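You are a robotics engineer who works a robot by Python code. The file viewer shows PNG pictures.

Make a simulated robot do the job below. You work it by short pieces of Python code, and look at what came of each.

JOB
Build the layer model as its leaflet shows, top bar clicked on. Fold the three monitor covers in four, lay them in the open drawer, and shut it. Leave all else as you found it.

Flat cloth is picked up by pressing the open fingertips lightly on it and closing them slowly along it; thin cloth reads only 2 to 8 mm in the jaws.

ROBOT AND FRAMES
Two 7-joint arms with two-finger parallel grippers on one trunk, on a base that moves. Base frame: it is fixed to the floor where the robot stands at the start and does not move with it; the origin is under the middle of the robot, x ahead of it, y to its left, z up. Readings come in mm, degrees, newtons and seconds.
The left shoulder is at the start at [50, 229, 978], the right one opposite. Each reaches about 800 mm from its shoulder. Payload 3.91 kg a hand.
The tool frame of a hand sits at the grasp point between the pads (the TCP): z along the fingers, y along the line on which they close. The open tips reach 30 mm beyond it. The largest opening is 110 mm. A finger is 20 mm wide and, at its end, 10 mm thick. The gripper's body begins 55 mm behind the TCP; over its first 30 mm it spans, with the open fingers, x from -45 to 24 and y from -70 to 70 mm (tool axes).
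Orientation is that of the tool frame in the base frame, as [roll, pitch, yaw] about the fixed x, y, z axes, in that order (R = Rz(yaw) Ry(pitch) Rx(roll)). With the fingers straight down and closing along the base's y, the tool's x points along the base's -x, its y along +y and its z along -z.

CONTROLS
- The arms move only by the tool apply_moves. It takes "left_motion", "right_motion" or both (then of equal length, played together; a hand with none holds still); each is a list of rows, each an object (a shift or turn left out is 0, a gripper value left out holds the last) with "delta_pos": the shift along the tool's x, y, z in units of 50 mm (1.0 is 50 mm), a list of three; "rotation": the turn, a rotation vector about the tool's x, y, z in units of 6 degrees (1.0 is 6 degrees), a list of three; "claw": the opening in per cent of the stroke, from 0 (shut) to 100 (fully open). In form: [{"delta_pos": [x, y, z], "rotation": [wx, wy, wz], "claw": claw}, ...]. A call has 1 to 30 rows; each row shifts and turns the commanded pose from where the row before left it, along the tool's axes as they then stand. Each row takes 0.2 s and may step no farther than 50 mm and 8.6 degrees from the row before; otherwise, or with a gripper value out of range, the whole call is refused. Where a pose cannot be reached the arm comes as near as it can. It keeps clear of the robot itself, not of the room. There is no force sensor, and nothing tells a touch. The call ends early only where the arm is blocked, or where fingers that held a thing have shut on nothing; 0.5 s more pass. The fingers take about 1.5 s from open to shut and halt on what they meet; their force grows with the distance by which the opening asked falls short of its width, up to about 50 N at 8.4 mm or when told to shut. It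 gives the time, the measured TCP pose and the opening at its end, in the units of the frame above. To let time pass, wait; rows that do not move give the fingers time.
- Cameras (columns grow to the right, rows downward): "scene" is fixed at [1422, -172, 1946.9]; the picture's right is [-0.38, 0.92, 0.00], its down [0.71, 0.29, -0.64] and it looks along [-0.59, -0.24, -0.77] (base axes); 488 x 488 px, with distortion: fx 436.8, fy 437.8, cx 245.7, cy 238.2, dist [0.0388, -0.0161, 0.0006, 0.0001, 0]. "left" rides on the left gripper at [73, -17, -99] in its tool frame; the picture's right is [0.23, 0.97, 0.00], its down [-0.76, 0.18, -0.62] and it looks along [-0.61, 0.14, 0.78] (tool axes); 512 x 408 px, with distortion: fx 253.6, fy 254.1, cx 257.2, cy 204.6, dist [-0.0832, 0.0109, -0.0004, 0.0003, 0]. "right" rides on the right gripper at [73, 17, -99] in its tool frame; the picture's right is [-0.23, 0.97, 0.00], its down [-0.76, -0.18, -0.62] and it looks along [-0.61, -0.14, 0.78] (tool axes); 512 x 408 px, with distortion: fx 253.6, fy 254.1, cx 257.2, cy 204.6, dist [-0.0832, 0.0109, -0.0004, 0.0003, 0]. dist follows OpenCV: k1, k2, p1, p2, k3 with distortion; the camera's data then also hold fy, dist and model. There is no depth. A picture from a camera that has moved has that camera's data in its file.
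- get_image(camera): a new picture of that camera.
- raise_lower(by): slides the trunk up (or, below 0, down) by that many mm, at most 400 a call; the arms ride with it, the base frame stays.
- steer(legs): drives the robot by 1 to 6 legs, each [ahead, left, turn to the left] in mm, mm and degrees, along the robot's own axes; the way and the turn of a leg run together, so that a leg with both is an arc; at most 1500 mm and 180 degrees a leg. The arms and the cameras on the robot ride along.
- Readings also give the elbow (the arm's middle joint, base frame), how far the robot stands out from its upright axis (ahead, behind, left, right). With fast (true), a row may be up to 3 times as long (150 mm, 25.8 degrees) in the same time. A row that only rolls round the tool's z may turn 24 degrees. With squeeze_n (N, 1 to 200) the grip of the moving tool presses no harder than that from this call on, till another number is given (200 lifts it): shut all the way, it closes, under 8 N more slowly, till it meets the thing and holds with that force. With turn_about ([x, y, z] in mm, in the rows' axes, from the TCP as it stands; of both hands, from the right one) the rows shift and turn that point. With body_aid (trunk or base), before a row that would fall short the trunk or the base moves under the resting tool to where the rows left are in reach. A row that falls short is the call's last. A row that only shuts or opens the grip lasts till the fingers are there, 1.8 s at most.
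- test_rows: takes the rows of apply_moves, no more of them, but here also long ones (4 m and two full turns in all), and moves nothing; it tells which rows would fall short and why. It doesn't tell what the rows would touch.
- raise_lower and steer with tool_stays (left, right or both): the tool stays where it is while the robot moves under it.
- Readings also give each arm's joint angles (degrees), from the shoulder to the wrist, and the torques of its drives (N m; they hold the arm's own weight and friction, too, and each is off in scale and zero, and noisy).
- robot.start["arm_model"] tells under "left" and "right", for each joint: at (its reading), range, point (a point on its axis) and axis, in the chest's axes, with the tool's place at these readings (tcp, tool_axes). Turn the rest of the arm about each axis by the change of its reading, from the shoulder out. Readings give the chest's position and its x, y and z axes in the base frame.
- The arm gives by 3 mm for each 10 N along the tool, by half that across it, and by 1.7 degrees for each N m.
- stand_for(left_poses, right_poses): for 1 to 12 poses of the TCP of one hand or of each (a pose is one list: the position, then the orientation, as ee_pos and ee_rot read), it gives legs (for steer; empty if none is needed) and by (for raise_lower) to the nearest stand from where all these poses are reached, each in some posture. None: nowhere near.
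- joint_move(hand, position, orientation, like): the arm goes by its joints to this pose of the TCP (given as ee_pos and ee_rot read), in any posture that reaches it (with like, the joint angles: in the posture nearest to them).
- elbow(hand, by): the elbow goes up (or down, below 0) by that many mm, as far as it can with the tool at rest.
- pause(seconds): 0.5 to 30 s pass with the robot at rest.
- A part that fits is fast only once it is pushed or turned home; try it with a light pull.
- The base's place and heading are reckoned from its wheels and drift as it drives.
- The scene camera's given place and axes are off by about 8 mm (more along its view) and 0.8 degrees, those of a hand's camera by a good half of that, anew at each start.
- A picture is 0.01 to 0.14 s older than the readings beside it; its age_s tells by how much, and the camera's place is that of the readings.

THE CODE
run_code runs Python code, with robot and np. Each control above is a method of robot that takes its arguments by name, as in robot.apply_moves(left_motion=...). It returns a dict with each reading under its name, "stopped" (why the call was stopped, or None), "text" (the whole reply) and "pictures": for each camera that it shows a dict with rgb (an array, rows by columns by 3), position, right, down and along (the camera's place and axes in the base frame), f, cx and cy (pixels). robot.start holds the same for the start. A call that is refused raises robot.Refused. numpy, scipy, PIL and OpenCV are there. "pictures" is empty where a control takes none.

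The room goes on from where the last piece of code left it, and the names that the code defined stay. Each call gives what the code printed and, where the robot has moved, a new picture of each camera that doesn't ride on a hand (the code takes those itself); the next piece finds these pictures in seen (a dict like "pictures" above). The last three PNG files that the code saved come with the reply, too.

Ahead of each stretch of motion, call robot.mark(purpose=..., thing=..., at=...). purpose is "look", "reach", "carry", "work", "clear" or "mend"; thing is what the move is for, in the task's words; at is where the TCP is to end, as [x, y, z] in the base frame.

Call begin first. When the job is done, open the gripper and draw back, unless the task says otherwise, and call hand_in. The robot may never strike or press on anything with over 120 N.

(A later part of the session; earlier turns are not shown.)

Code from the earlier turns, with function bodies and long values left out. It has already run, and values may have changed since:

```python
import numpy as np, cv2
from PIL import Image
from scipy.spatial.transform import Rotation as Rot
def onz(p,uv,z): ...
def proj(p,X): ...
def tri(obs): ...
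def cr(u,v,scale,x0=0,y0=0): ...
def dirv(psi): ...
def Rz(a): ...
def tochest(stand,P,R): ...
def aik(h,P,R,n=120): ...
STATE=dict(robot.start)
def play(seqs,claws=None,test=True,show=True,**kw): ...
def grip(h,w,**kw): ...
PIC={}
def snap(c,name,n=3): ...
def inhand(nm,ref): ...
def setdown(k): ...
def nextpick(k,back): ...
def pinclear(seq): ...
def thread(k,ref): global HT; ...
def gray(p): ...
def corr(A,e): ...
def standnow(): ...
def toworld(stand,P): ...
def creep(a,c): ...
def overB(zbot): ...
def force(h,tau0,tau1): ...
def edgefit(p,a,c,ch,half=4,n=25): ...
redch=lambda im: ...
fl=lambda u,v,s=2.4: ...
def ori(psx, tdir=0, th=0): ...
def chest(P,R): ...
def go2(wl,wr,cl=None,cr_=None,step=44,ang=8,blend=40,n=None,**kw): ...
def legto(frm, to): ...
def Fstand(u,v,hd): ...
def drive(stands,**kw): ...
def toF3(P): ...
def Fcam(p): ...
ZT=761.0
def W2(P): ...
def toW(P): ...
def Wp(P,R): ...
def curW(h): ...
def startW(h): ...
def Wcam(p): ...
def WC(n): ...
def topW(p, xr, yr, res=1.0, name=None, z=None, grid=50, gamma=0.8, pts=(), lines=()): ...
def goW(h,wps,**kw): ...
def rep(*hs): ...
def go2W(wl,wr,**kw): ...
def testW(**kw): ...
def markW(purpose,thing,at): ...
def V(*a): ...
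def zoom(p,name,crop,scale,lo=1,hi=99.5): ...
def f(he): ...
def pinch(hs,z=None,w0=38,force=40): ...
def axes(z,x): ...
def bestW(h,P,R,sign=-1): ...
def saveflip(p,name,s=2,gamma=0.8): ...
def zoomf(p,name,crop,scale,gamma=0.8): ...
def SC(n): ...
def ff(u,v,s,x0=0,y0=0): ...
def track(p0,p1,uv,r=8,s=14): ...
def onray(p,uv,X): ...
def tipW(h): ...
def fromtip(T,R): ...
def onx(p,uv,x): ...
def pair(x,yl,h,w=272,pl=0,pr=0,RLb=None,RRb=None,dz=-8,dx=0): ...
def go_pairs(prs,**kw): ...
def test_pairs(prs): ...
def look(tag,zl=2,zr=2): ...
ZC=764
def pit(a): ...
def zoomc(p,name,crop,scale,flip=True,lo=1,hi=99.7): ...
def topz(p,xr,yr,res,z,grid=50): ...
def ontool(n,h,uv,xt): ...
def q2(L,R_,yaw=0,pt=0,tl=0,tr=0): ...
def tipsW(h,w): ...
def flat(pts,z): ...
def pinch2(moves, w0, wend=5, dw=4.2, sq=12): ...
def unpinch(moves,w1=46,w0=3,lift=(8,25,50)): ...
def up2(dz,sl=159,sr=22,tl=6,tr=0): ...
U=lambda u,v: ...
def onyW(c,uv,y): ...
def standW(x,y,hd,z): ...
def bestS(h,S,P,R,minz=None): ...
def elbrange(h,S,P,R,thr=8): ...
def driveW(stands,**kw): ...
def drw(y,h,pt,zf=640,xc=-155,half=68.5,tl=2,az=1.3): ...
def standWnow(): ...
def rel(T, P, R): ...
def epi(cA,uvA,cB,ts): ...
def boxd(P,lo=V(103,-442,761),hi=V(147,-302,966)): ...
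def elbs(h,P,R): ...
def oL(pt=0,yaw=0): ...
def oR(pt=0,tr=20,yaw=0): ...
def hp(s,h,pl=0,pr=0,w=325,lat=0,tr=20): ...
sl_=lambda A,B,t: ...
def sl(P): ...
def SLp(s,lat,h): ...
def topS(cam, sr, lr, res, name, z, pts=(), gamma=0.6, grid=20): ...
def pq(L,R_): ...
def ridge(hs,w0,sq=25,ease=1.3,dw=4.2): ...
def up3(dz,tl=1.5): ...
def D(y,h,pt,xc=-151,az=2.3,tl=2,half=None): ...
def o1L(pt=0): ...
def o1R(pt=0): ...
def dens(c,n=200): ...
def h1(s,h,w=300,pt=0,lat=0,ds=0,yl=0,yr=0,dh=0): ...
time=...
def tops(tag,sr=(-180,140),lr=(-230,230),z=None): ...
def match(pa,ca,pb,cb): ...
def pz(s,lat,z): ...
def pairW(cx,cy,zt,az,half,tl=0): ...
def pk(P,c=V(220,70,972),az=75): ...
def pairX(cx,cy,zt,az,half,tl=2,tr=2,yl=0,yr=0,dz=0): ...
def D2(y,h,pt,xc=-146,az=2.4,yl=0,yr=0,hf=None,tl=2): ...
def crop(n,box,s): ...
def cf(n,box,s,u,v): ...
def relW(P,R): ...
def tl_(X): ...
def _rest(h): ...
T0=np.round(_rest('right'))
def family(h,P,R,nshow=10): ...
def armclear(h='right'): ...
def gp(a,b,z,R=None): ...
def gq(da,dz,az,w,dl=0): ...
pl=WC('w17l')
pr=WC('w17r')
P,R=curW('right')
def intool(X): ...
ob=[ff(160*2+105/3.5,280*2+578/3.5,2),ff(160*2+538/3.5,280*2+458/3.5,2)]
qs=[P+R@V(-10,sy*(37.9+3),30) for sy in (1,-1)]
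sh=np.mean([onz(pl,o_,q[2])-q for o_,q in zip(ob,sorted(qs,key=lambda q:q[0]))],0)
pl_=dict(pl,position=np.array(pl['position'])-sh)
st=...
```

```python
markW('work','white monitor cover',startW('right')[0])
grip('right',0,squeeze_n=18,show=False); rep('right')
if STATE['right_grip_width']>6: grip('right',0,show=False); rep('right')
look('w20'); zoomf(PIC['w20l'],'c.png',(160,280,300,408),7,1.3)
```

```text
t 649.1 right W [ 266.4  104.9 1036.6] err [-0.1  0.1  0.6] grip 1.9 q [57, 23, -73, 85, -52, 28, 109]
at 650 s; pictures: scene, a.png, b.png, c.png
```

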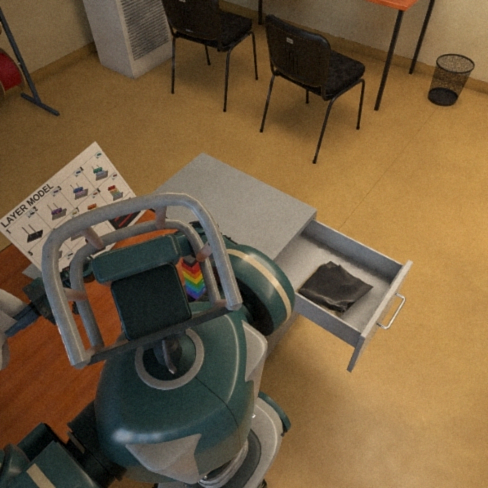

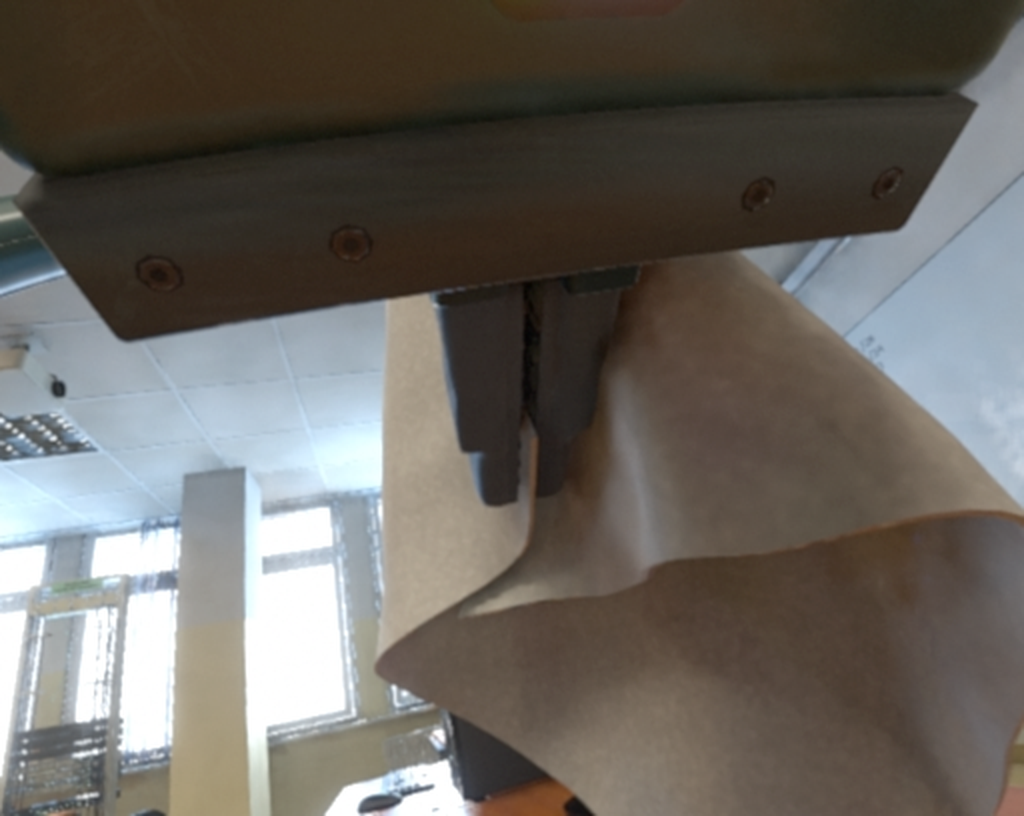

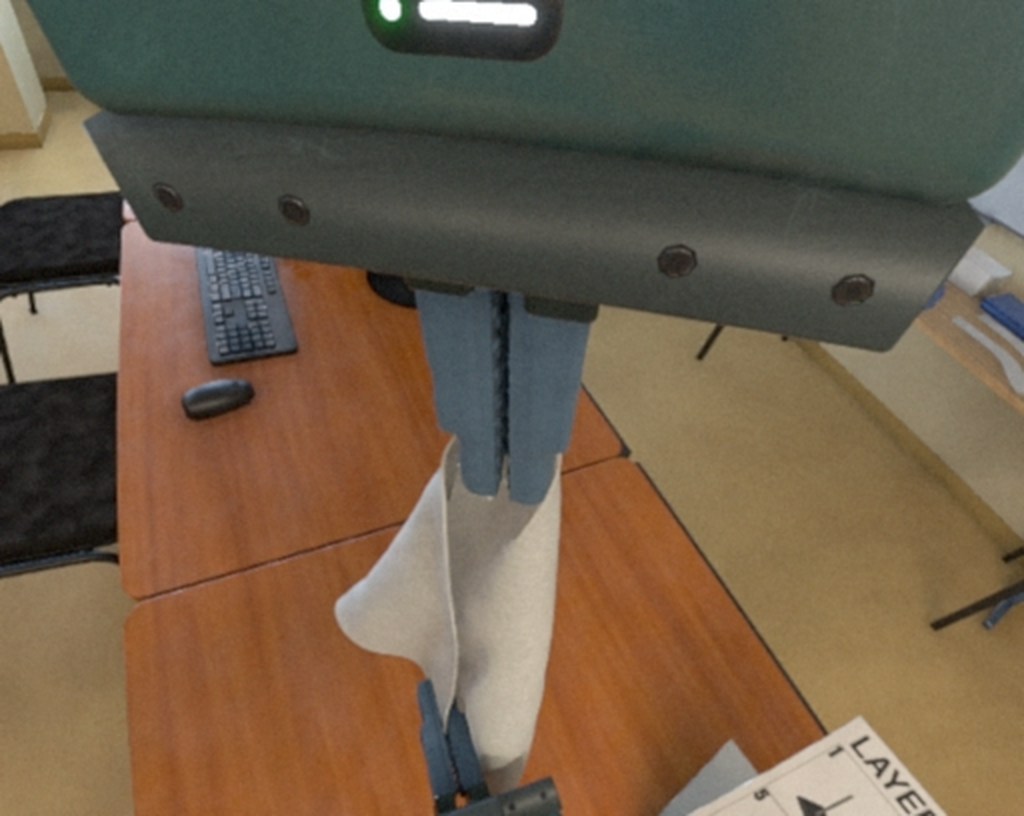

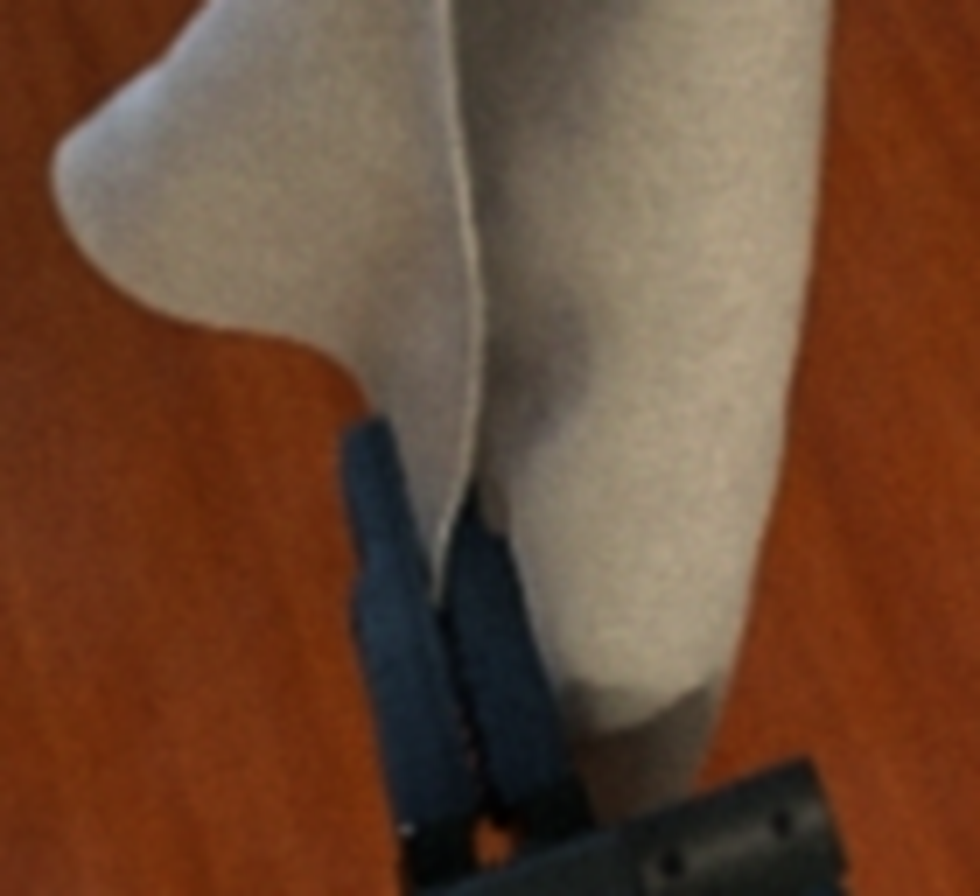

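```python
Rl=startW('left')[1]
prs=[(fromtip(V(257,136,1316),Rl),fromtip(V(262,95,1040),ori(246,66,82))),
     (fromtip(V(252,146,1305),ori(236,-10,12)),fromtip(V(255,50,1062),ori(225,45,84))),
     (fromtip(V(245,160,1283),ori(240,-10,10)),fromtip(V(255,0,1095),ori(208,28,76)))]
print(testW(left=[a for a,b in prs],right=[b for a,b in prs]))
for a,b in prs: family('right',*b,nshow=4); print()
```

```text
every row is in reach
[ -88. -180.  943.] 176 [ 15.  -5. -17. 104.  60. -60. -50.] 18
[-105. -100.  957.] 211 [ 11. -21.  -5. 104.  52. -74. -60.] 2
[  -0. -346. 1029.] 96 [ 40.  28. -59. 104.  74. -20. -25.] 40
[  69. -371. 1162.] 163 [  75.   33. -102.  104.  -71.  -11.  144.] 28
[ 107. -299. 1290.] 218 [ 103.   18. -140.  104.  -70.  -40.  169.] 3

[-142. -193.  930.] 199 [  5.  -2. -22. 120.  35. -47. -28.] 21
[-166. -104.  945.] 224 [ -1. -19. -12. 120.  36. -58. -47.] 4
[ -28. -370. 1024.] 119 [ 35.  33. -60. 120.  -0. -30.  47.] 24
[  57. -390. 1169.] 172 [  76.   38. -106.  120.  -31.  -40.  106.] 24
[ 101. -305. 1309.] 226 [ 107.   19. -142.  120.  -36.  -60.  143.] 5

[-127. -183.  933.] 221 [  7.  -3. -25. 131.   5. -64.  -3.] 13
[-160.  -92.  950.] 260 [  1. -21. -17. 131.   6. -66. -25.] 2
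[  10. -386. 1073.] 142 [ 49.  37. -68. 131.  -2. -62.  62.] 13
[  72. -381. 1256.] 245 [  96.   35. -116.  131.   -6.  -64.  106.] 13
at 650 s; pictures: scene
```

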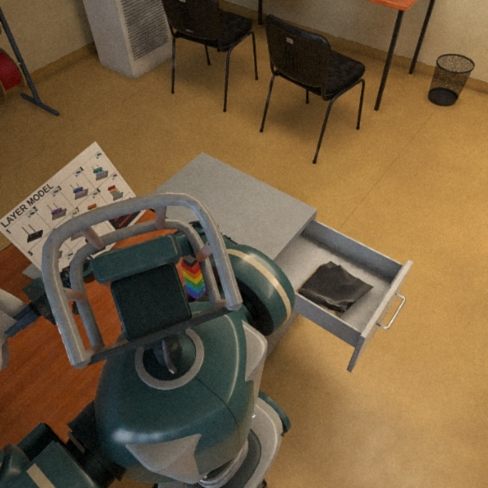

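```python
def fkW(h,q):
    s=1 if h=='left' else -1; q=np.radians(q); E_=lambda ax,a:Rot.from_euler(ax,a).as_matrix()
    Rs=E_('y',-q[0])@E_('x',s*q[1])@E_('z',s*q[2]); R4=E_('y',-q[3]); Rw=E_('z',s*q[4])@E_('y',-q[5])@E_('z',s*q[6])
    El=V(50,s*229,0)+Rs@V(20,0,-310); Wr=El+Rs@R4@V(-20,0,-300); R=Rs@R4@Rw@T0; P=Wr+190*R[:,2]
    x,y,hd=standWnow(); O=V(x,y,STATE['chest position'][2]); Q=Rz(hd)
    return O+Q@P,Q@R,O+Q@El
qa=np.array(STATE['right_joint angles'],float); Pa,Ra,Ea=fkW('right',qa); off=curW('right')[0]-Pa; print(off,Ea)
Rfin=Rz(20)@ori(-90,-90,5)
Pc,Rr_=tochest(standnow(),*Wp(*fromtip(V(290,-85,1180),Rfin))); Q,M,El,Wc=aik('right',Pc,Rr_)
ok=[i for i in range(len(Q)) if Q[i,5]<0 and M[i]>15 and Q[i,2]<0]; qc=Q[min(ok,key=lambda i:abs(Q[i,2]+90))]; print(qc.round())
qb=qa+V(-1,3,0,20,0,-48,0)
qm=V(78,38,-84,116,20,-45,45)
path=[qa+(qb-qa)*t for t in np.linspace(0,1,6)[1:]]+[qb+(qm-qb)*t for t in np.linspace(0,1,5)[1:]]+[qm+(qc-qm)*t for t in np.linspace(0,1,7)[1:]]
for q in path:
    P,R,E=fkW('right',q); z=R[:,2]; print(q.round(),(P+off+30*z).round(),'az',round(np.degrees(np.arctan2(z[1],z[0]))),'tilt',round(np.degrees(np.arccos(-z[2]))),E.round())
```

```text
[-0.3 -0.1 -0.9] [  59.7 -319.8 1082.1]
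[115.  18. -99.  72. 109. -99. -58.]
[ 57.  24. -73.  89. -52.  18. 109.] [ 280.  138. 1058.] az 76 tilt 85 [  58. -323. 1082.]
[ 56.  24. -73.  93. -52.   8. 109.] [ 288.  138. 1085.] az 70 tilt 90 [  57. -326. 1082.]
[ 56.  25. -73.  97. -52.  -1. 109.] [ 293.  132. 1113.] az 64 tilt 95 [  55. -329. 1081.]
[ 56.  25. -73. 101. -52. -11. 109.] [ 297.  123. 1141.] az 58 tilt 100 [  53. -332. 1081.]
[ 56.  26. -73. 105. -52. -20. 109.] [ 297.  108. 1167.] az 51 tilt 105 [  52. -335. 1081.]
[ 61.  29. -76. 108. -34. -27.  93.] [ 315.   86. 1173.] az 46 tilt 100 [  59. -350. 1107.]
[ 67.  32. -79. 111. -16. -33.  77.] [ 328.   63. 1167.] az 41 tilt 93 [  63. -364. 1134.]
[ 72.  35. -81. 113.   2. -39.  61.] [ 333.   39. 1151.] az 38 tilt 83 [  63. -378. 1160.]
[ 78.  38. -84. 116.  20. -45.  45.] [ 326.   13. 1129.] az 35 tilt 72 [  60. -392. 1186.]
[ 84.  35. -86. 109.  35. -54.  28.] [ 357.  -13. 1109.] az 26 tilt 60 [  75. -376. 1211.]
[ 90.  31. -89. 101.  50. -63.  11.] [ 371.  -40. 1098.] az 17 tilt 48 [  86. -361. 1239.]
[ 96.  28. -91.  94.  64. -72.  -7.] [ 368.  -63. 1098.] az 8 tilt 36 [  92. -344. 1268.]
[102.  24. -94.  87.  79. -81. -24.] [ 351.  -80. 1111.] az -3 tilt 25 [  95. -327. 1299.]
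[109.  21. -96.  80.  94. -90. -41.] [ 324.  -87. 1139.] az -18 tilt 14 [  93. -310. 1330.]
[115.  18. -99.  72. 109. -99. -58.] [ 290.  -85. 1179.] az -70 tilt 5 [  87. -292. 1360.]
at 650 s; pictures: none, as the robot has not moved
```

```python
qb=V(60,38,-88,120,-35,-28,100); qm=V(78,42,-88,122,25,-42,40)
path=[qa+(qb-qa)*t for t in np.linspace(0,1,8)[1:]]+[qb+(qm-qb)*t for t in np.linspace(0,1,6)[1:]]+[qm+(qc-qm)*t for t in np.linspace(0,1,10)[1:]]
LT0=tipW('left'); LT1=V(205,175,1190); seqR=[]; seqL=[]; n=len(path); prev=startW('right')
for i,q in enumerate(path):
    P,R,E=fkW('right',q); P=P+off; z=R[:,2]; tp=P+30*z; t=(i+1)/n; ts=t*t*(3-2*t)
    lt=LT0+(LT1-LT0)*ts; g=P+18*z; dd=np.linalg.norm(lt-g)
    if dd>272: lt=g+(lt-g)*272/dd
    seqR.append((P,R)); seqL.append(fromtip(lt,ori(232+10*ts,-10,12-4*ts)))
    print(q.round(),tp.round(),'az',round(np.degrees(np.arctan2(z[1],z[0]))),'tilt',round(np.degrees(np.arccos(-z[2]))),lt.round(),round(dd),'step',round(np.linalg.norm(P-prev[0])),round(np.degrees(Rot.from_matrix(R@prev[1].T).magnitude()),1)); prev=(P,R)
```

```text
[ 57.  25. -75.  90. -49.  20. 108.] [ 267.  133. 1046.] az 78 tilt 83 [ 260.  132. 1319.] 274 step 14 4.8
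[ 58.  27. -78.  95. -47.  12. 106.] [ 263.  130. 1058.] az 74 tilt 86 [ 259.  133. 1319.] 260 step 13 4.7
[ 58.  29. -80. 100. -44.   4. 105.] [ 259.  124. 1069.] az 70 tilt 88 [ 258.  135. 1315.] 246 step 13 4.6
[ 59.  32. -82. 105. -42.  -4. 104.] [ 253.  116. 1077.] az 66 tilt 90 [ 255.  136. 1309.] 234 step 13 4.6
[ 59.  34. -84. 110. -40. -12. 103.] [ 247.  105. 1084.] az 62 tilt 91 [ 253.  138. 1303.] 224 step 14 4.6
[ 60.  36. -86. 115. -37. -20. 101.] [ 240.   92. 1087.] az 57 tilt 91 [ 250.  141. 1296.] 217 step 15 4.7
[ 60.  38. -88. 120. -35. -28. 100.] [ 232.   76. 1089.] az 53 tilt 91 [ 246.  143. 1288.] 214 step 17 4.9
[ 64.  39. -88. 120. -23. -31.  88.] [ 251.   63. 1093.] az 49 tilt 87 [ 243.  146. 1279.] 207 step 22 6.8
[ 67.  40. -88. 121. -11. -34.  76.] [ 265.   50. 1095.] az 46 tilt 83 [ 239.  149. 1270.] 205 step 18 7.0
[ 71.  40. -88. 121.   1. -36.  64.] [ 275.   38. 1095.] az 44 tilt 78 [ 235.  152. 1261.] 206 step 15 7.2
[ 74.  41. -88. 122.  13. -39.  52.] [ 280.   26. 1094.] az 42 tilt 72 [ 231.  155. 1251.] 209 step 12 7.5
[ 78.  42. -88. 122.  25. -42.  40.] [ 279.   15. 1093.] az 42 tilt 67 [ 227.  158. 1242.] 212 step 10 7.7
[ 82.  39. -89. 116.  34. -48.  29.] [ 309.   -3. 1082.] az 35 tilt 59 [ 223.  161. 1233.] 237 step 34 11.1
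[ 86.  37. -90. 111.  44. -55.  18.] [ 330.  -23. 1075.] az 28 tilt 52 [ 219.  164. 1224.] 259 step 28 11.0
[ 90.  34. -92. 105.  53. -61.   7.] [ 344.  -42. 1072.] az 22 tilt 45 [ 219.  162. 1213.] 278 step 21 10.8
[ 94.  31. -93. 100.  62. -67.  -4.] [ 350.  -59. 1076.] az 15 tilt 37 [ 222.  154. 1201.] 291 step 17 10.6
[ 98.  28. -94.  94.  71. -73. -14.] [ 349.  -73. 1085.] az 7 tilt 30 [ 222.  150. 1193.] 298 step 16 10.4
[102.  26. -95.  89.  81. -80. -25.] [ 341.  -83. 1100.] az -1 tilt 23 [ 219.  150. 1190.] 298 step 19 10.3
[107.  23. -97.  83.  90. -86. -36.] [ 328.  -88. 1121.] az -11 tilt 16 [ 215.  155. 1189.] 293 step 24 10.4
[111.  20. -98.  78.  99. -92. -47.] [ 310.  -89. 1147.] az -27 tilt 10 [ 210.  164. 1190.] 284 step 31 10.6
[115.  18. -99.  72. 109. -99. -58.] [ 290.  -85. 1179.] az -70 tilt 5 [ 205.  175. 1190.] 273 step 36 10.9
at 650 s; pictures: none, as the robot has not moved
```

```python
path=[qa+(qb-qa)*t for t in np.linspace(0,1,7)[1:]]+[qb+(qm-qb)*t for t in np.linspace(0,1,6)[1:]]+[qm+(qc-qm)*t for t in np.linspace(0,1,13)[1:]]
seqR=[]; seqL=[]; n=len(path)
for i,q in enumerate(path):
    P,R,E=fkW('right',q); P=P+off; z=R[:,2]; t=(i+1)/n; ts=t*t*(3-2*t)
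    lt=LT0+(V(205,172,1185)-LT0)*ts; g=P+18*z; dd=np.linalg.norm(lt-g); lim=274 if i<3 else 266
    if dd>lim: lt=g+(lt-g)*lim/dd
    seqR.append(Wp(P,R)); seqL.append(Wp(*fromtip(lt,ori(232+10*ts,-10,12-4*ts))))
markW('work','white monitor cover',toW(seqR[-1][0]))
if play({'left':seqL,'right':seqR},show=False):
    rep('left','right'); print(armclear()); time.sleep(1.5); look('w21')
```

```text
t 654.7 left W [ 202.   168.5 1214.8] err [-0.1 -0.7  0. ] grip 2.2 q [133, 41, -112, 108, 116, -83, 125]
t 654.7 right W [ 287.7  -83.1 1210.9] err [-1.1 -0.4  1.9] grip 1.9 q [126, 14, -117, 73, 123, -88, -63]
(array([  65., -277., 1407.]), 393)
at 657 s; pictures: scene, a.png, b.png, c.png
```

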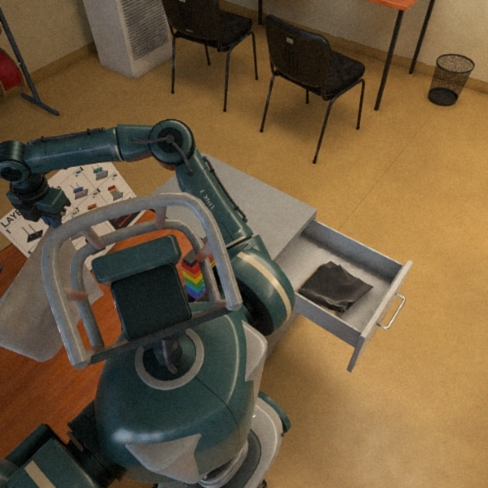

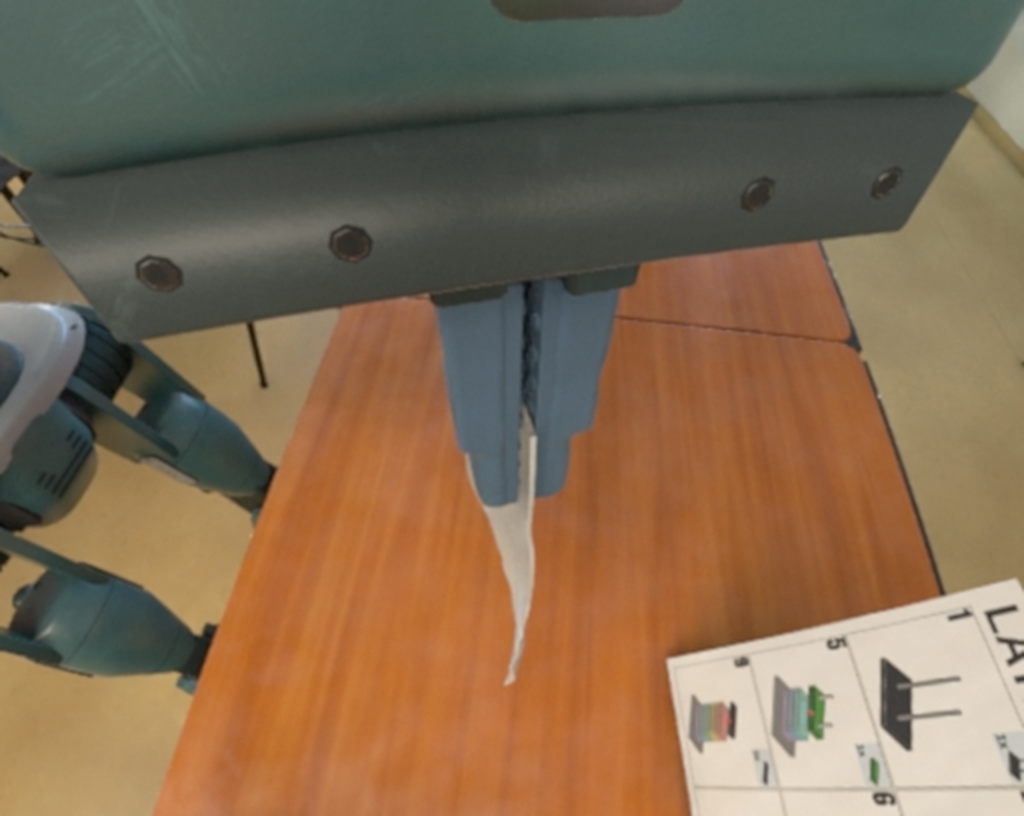

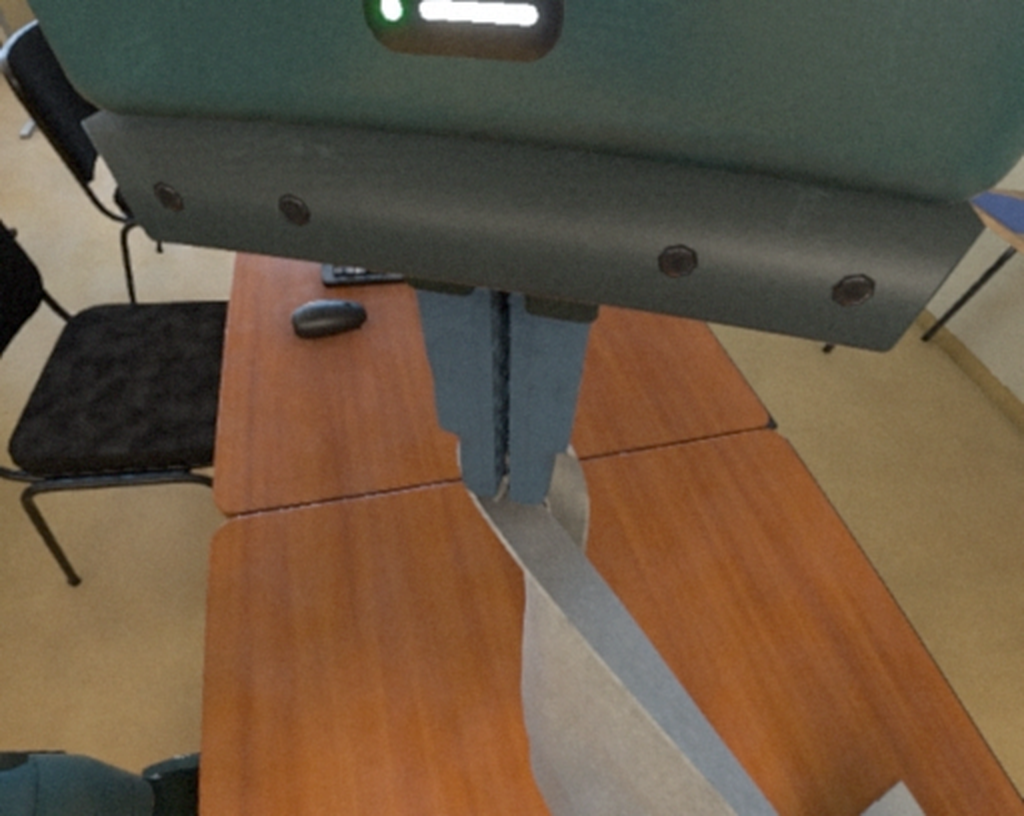

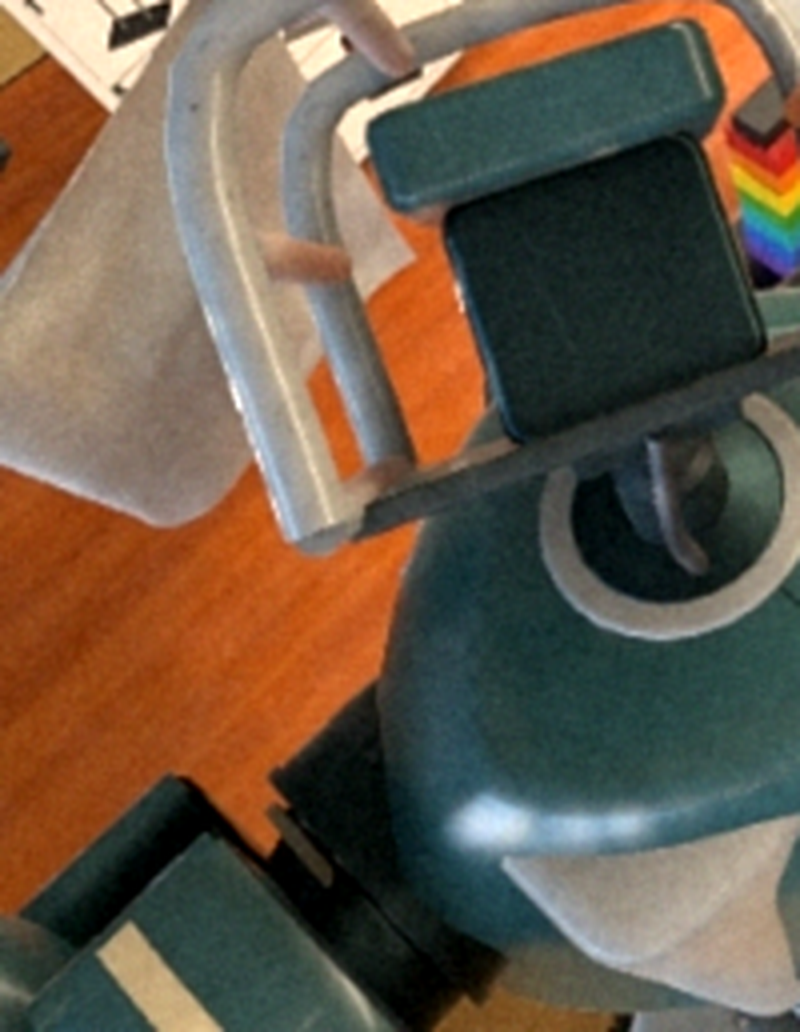

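```python
def oK(az,back=0,tr=5): return Rz(az)@pit(-back)@ori(-90,-90,tr)
st=[((190,230,385),(205,-25,380),5,0),((168,290,325),(135,30,318),-8,0),((166,298,292),(118,38,284),-12,0),((190,285,270),(150,22,260),-18,2),((240,240,215),(215,-10,205),-23,6),((290,185,120),(298,-50,130),-25,10)]
prs=[(fromtip(V(L[0],L[1],ZT+L[2]),ori(240,-10,8)),fromtip(V(R_[0],R_[1],ZT+R_[2]),oK(az,bk))) for L,R_,az,bk in st]
print([round(np.linalg.norm(np.array(L)-R_)) for L,R_,a,b in st])
print(testW(left=[a for a,b in prs],right=[b for a,b in prs]))
markW('mend','white monitor cover',prs[-1][1][0])
if go_pairs(prs,step=28,blend=15):
    print(armclear()); look('w22')
    a=topW(WC('w22l'),(40,400),(-100,330),0.6,None,z=ZC,gamma=1.1); b=topW(WC('w22r'),(40,400),(-100,330),0.6,None,z=ZC,gamma=1.1)
    Image.fromarray(np.vstack([a,b])).save('c.png')
```

```text
[255, 262, 265, 266, 251, 235]
every row is in reach
t 661.3 left W [286.1 183.7 910.8] err [ 0.3 -2.   0.1] grip 2.2 q [96, 33, -124, 91, 87, -54, 122]
t 661.3 right W [303.2 -49.9 921.8] err [-0.6 -0.1  1.4] grip 1.9 q [92, 3, -124, 54, 121, -73, -26]
(array([ 125., -220., 1232.]), 268)
at 662 s; pictures: scene, a.png, b.png, c.png
```

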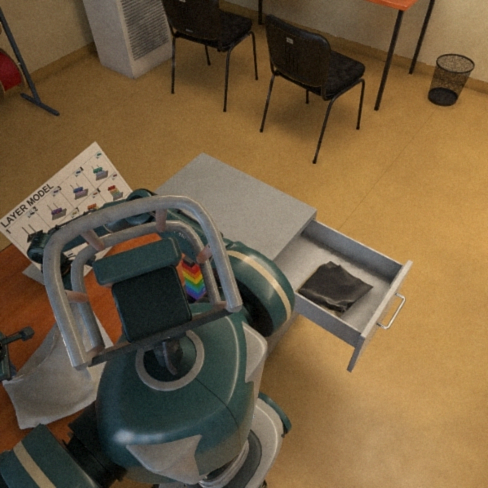

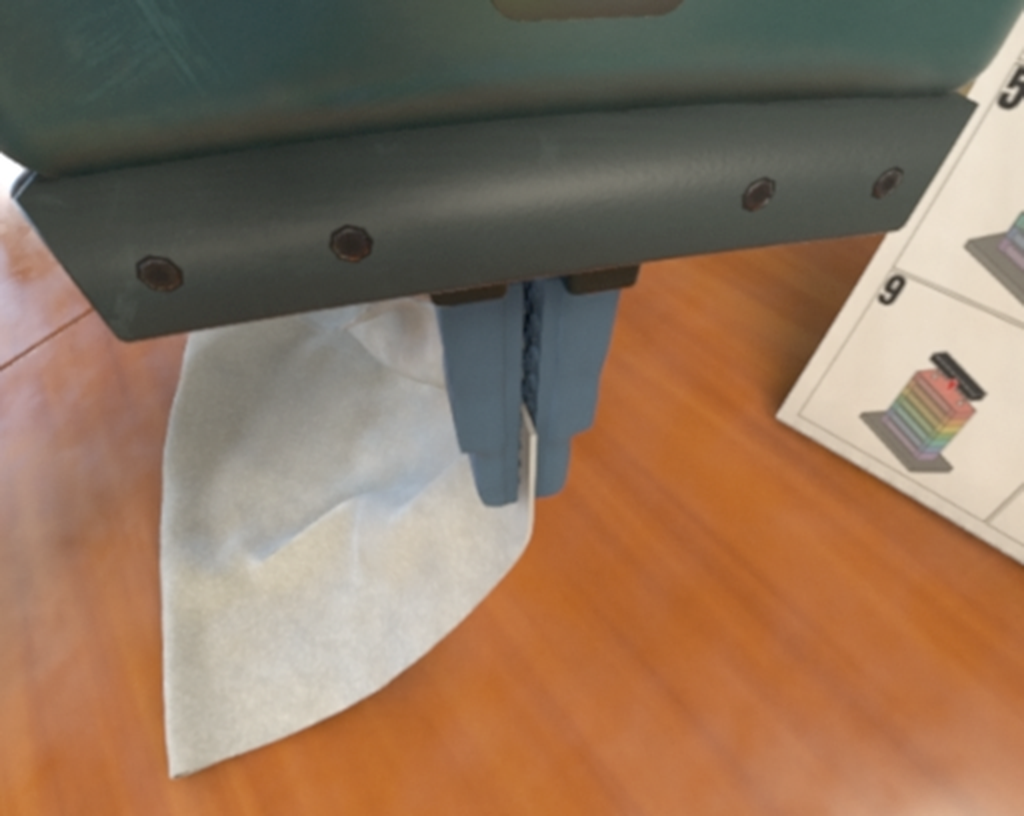

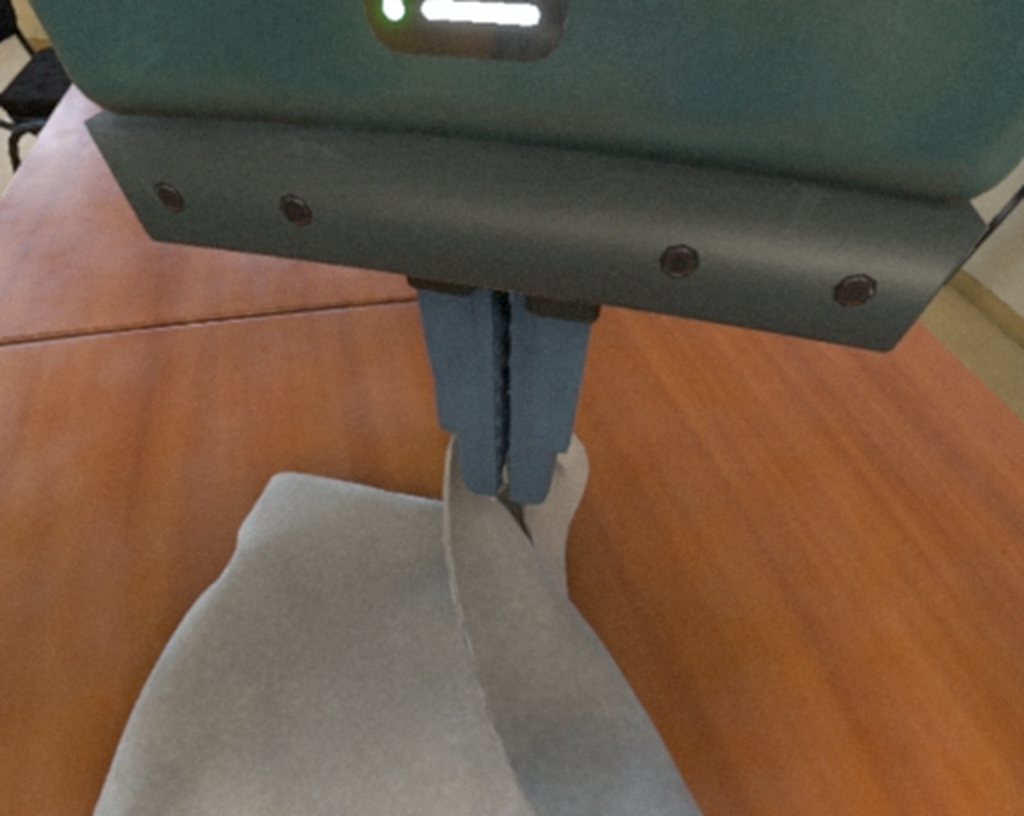

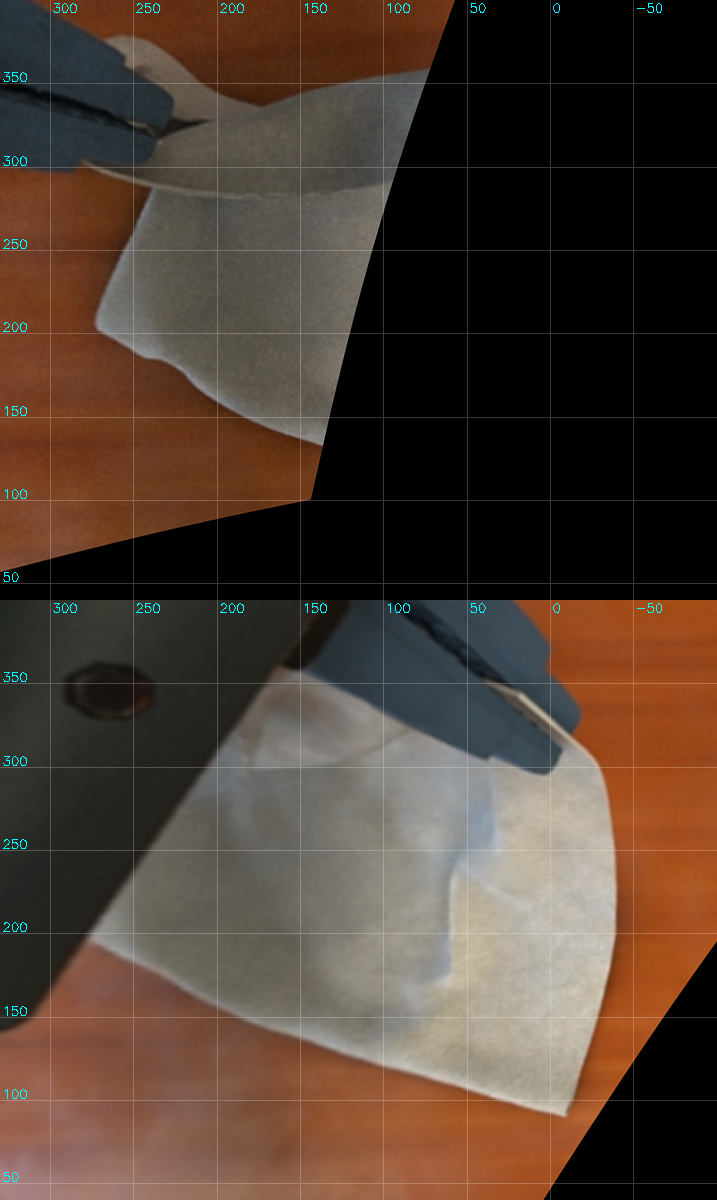

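```python
markW('mend','white monitor cover',V(300,190,835))
goW('left',[fromtip(V(305,190,ZT+45),ori(238,-10,6))])
grip('left',37,show=False)
cO=V(91,-10,0)+dirv(31)*36
wp=[(V(285,180,905),ori(232,-10,5)),(V(190,80,905),ori(220)),(cO+V(0,0,850),ori(211))]
print(testW(left=wp))
markW('reach','white monitor cover',cO+V(0,0,796))
if goW('left',wp):
    look('w23')
    topW(WC('w23l'),(50,210),(-60,100),0.2,'c.png',z=ZC+4,gamma=1.1,grid=20)
```

```text
t 663.5 left W [302.7 188.6 835.5] err [ 0.8 -1.9 -0.3] grip 2.2 q [85, 28, -123, 77, 89, -50, 112]
every row is in reach
t 666.7 left W [122.6   6.1 850.4] err [ 0.8 -2.4  0.4] grip 37.0 q [87, 6, -123, 99, 81, -57, 129]
at 667 s; pictures: scene, a.png, b.png, c.png
```

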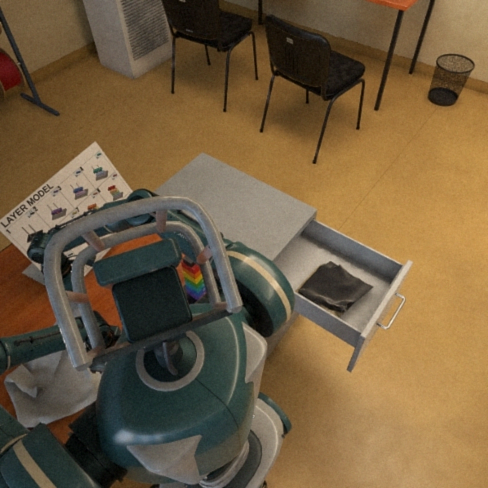

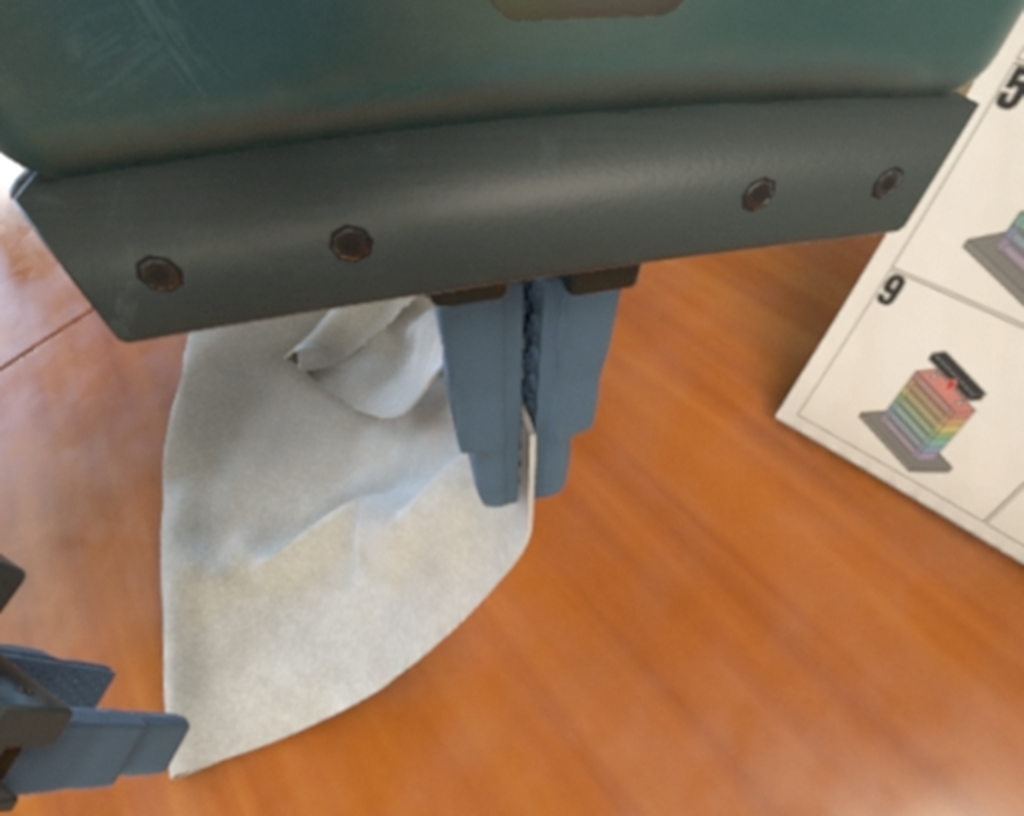

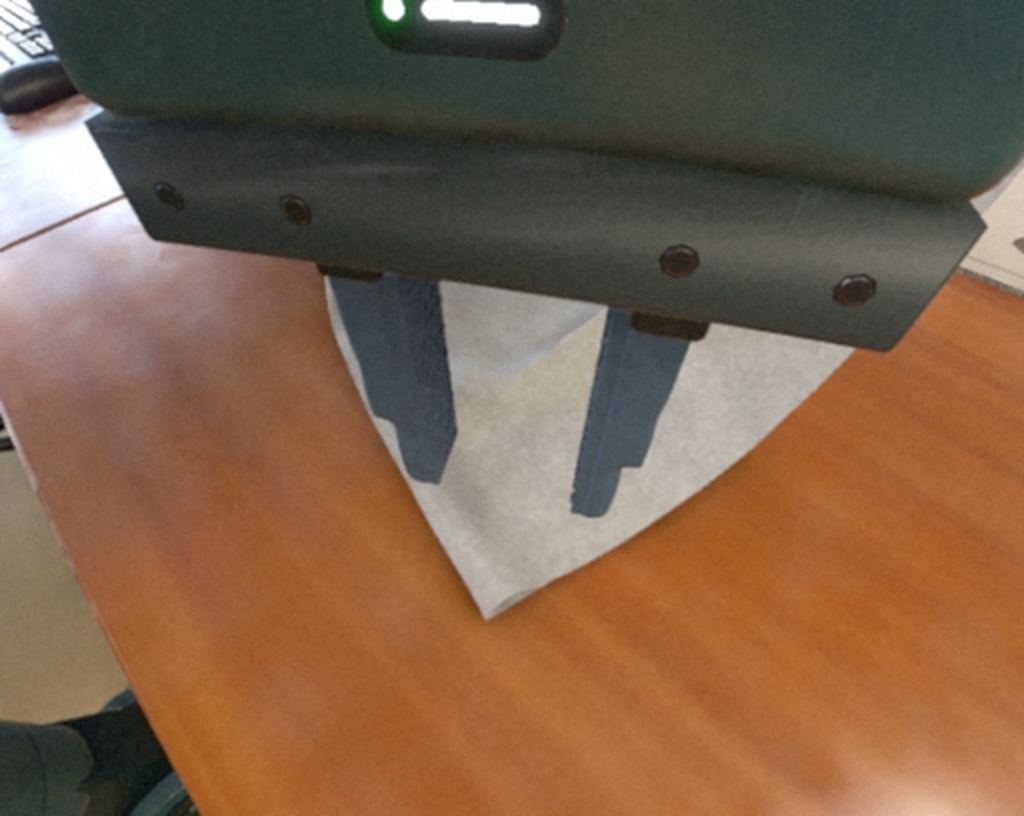

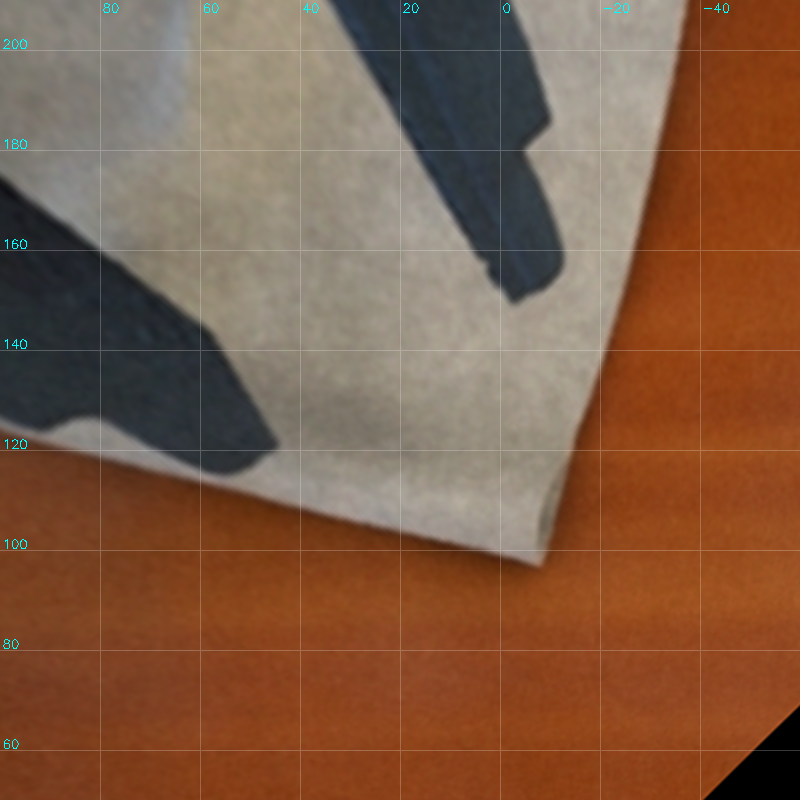

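```python
X,res=tri([(WC('w21r'),ff(508,685,2)),(SC('w21s'),cr(416,258,4,0,230))]); print(X.round(),res)
p=snap('right','w24r',5); zoomf(p,'a.png',(70,320,220,400),7,1.0)
p=snap('left','w24l',5); zoomf(p,'b.png',(200,230,380,320),6,1.0)
pr=WC('w10r'); pl=WC('w10l'); pr2=WC('w8r')
X,res=tri([(WC('w10r'),ff(670,753,2)),(WC('w11r'),ff(715,830,2))]); print('O hanging',X.round(),res,np.linalg.norm(X-V(260,132,1232)))
zoomf(PIC['w21r'],'c.png',(215,230,305,355),8,1.0)
```

```text
[ 297. -116.  867.] [array([-0.,  0.]), array([ 0., -0.])]
O hanging [345. 168. 765.] [array([2.1, 1.3]), array([-3.3, -1.5])] 475.9038496758121
at 667 s; pictures: a.png, b.png, c.png
```

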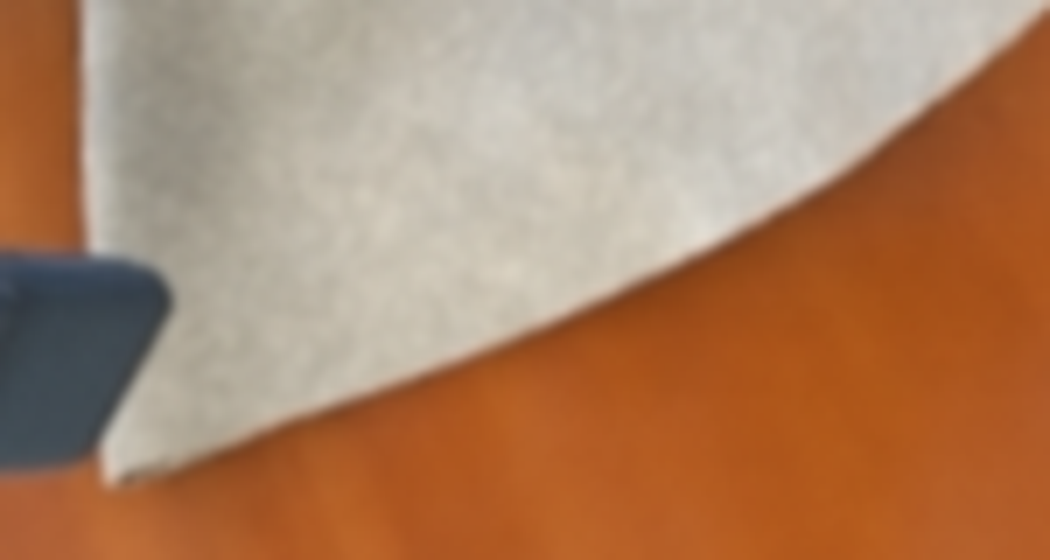

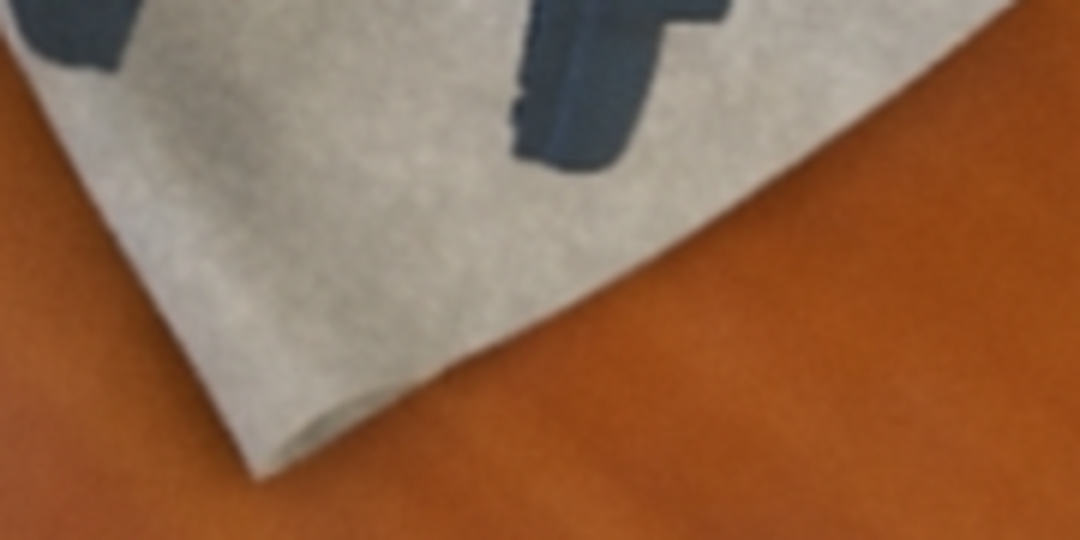

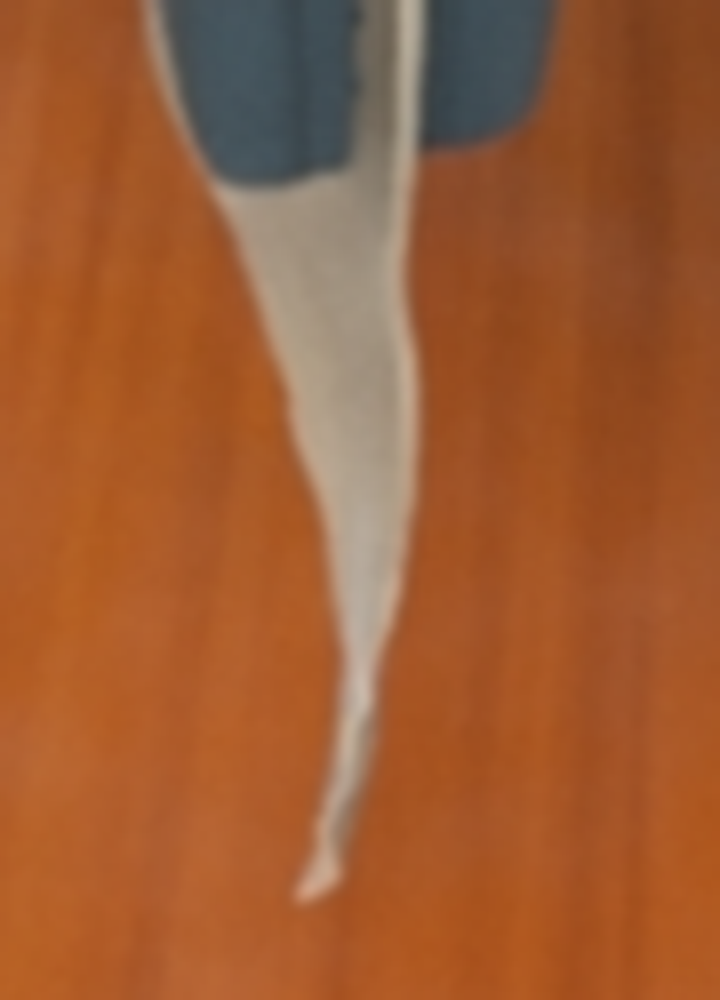

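```python
import inspect
look('w0')
rep('left','right')
```

```text
t 666.7 left W [122.6   6.1 850.4] err [ 0.8 -2.4  0.4] grip 37.0 q [87, 6, -123, 99, 81, -57, 129]
t 666.7 right W [303.5 -50.1 921.8] err [-0.3 -0.3  1.4] grip 1.9 q [92, 4, -124, 54, 121, -73, -26]
at 667 s; pictures: a.png, b.png, c.png
```

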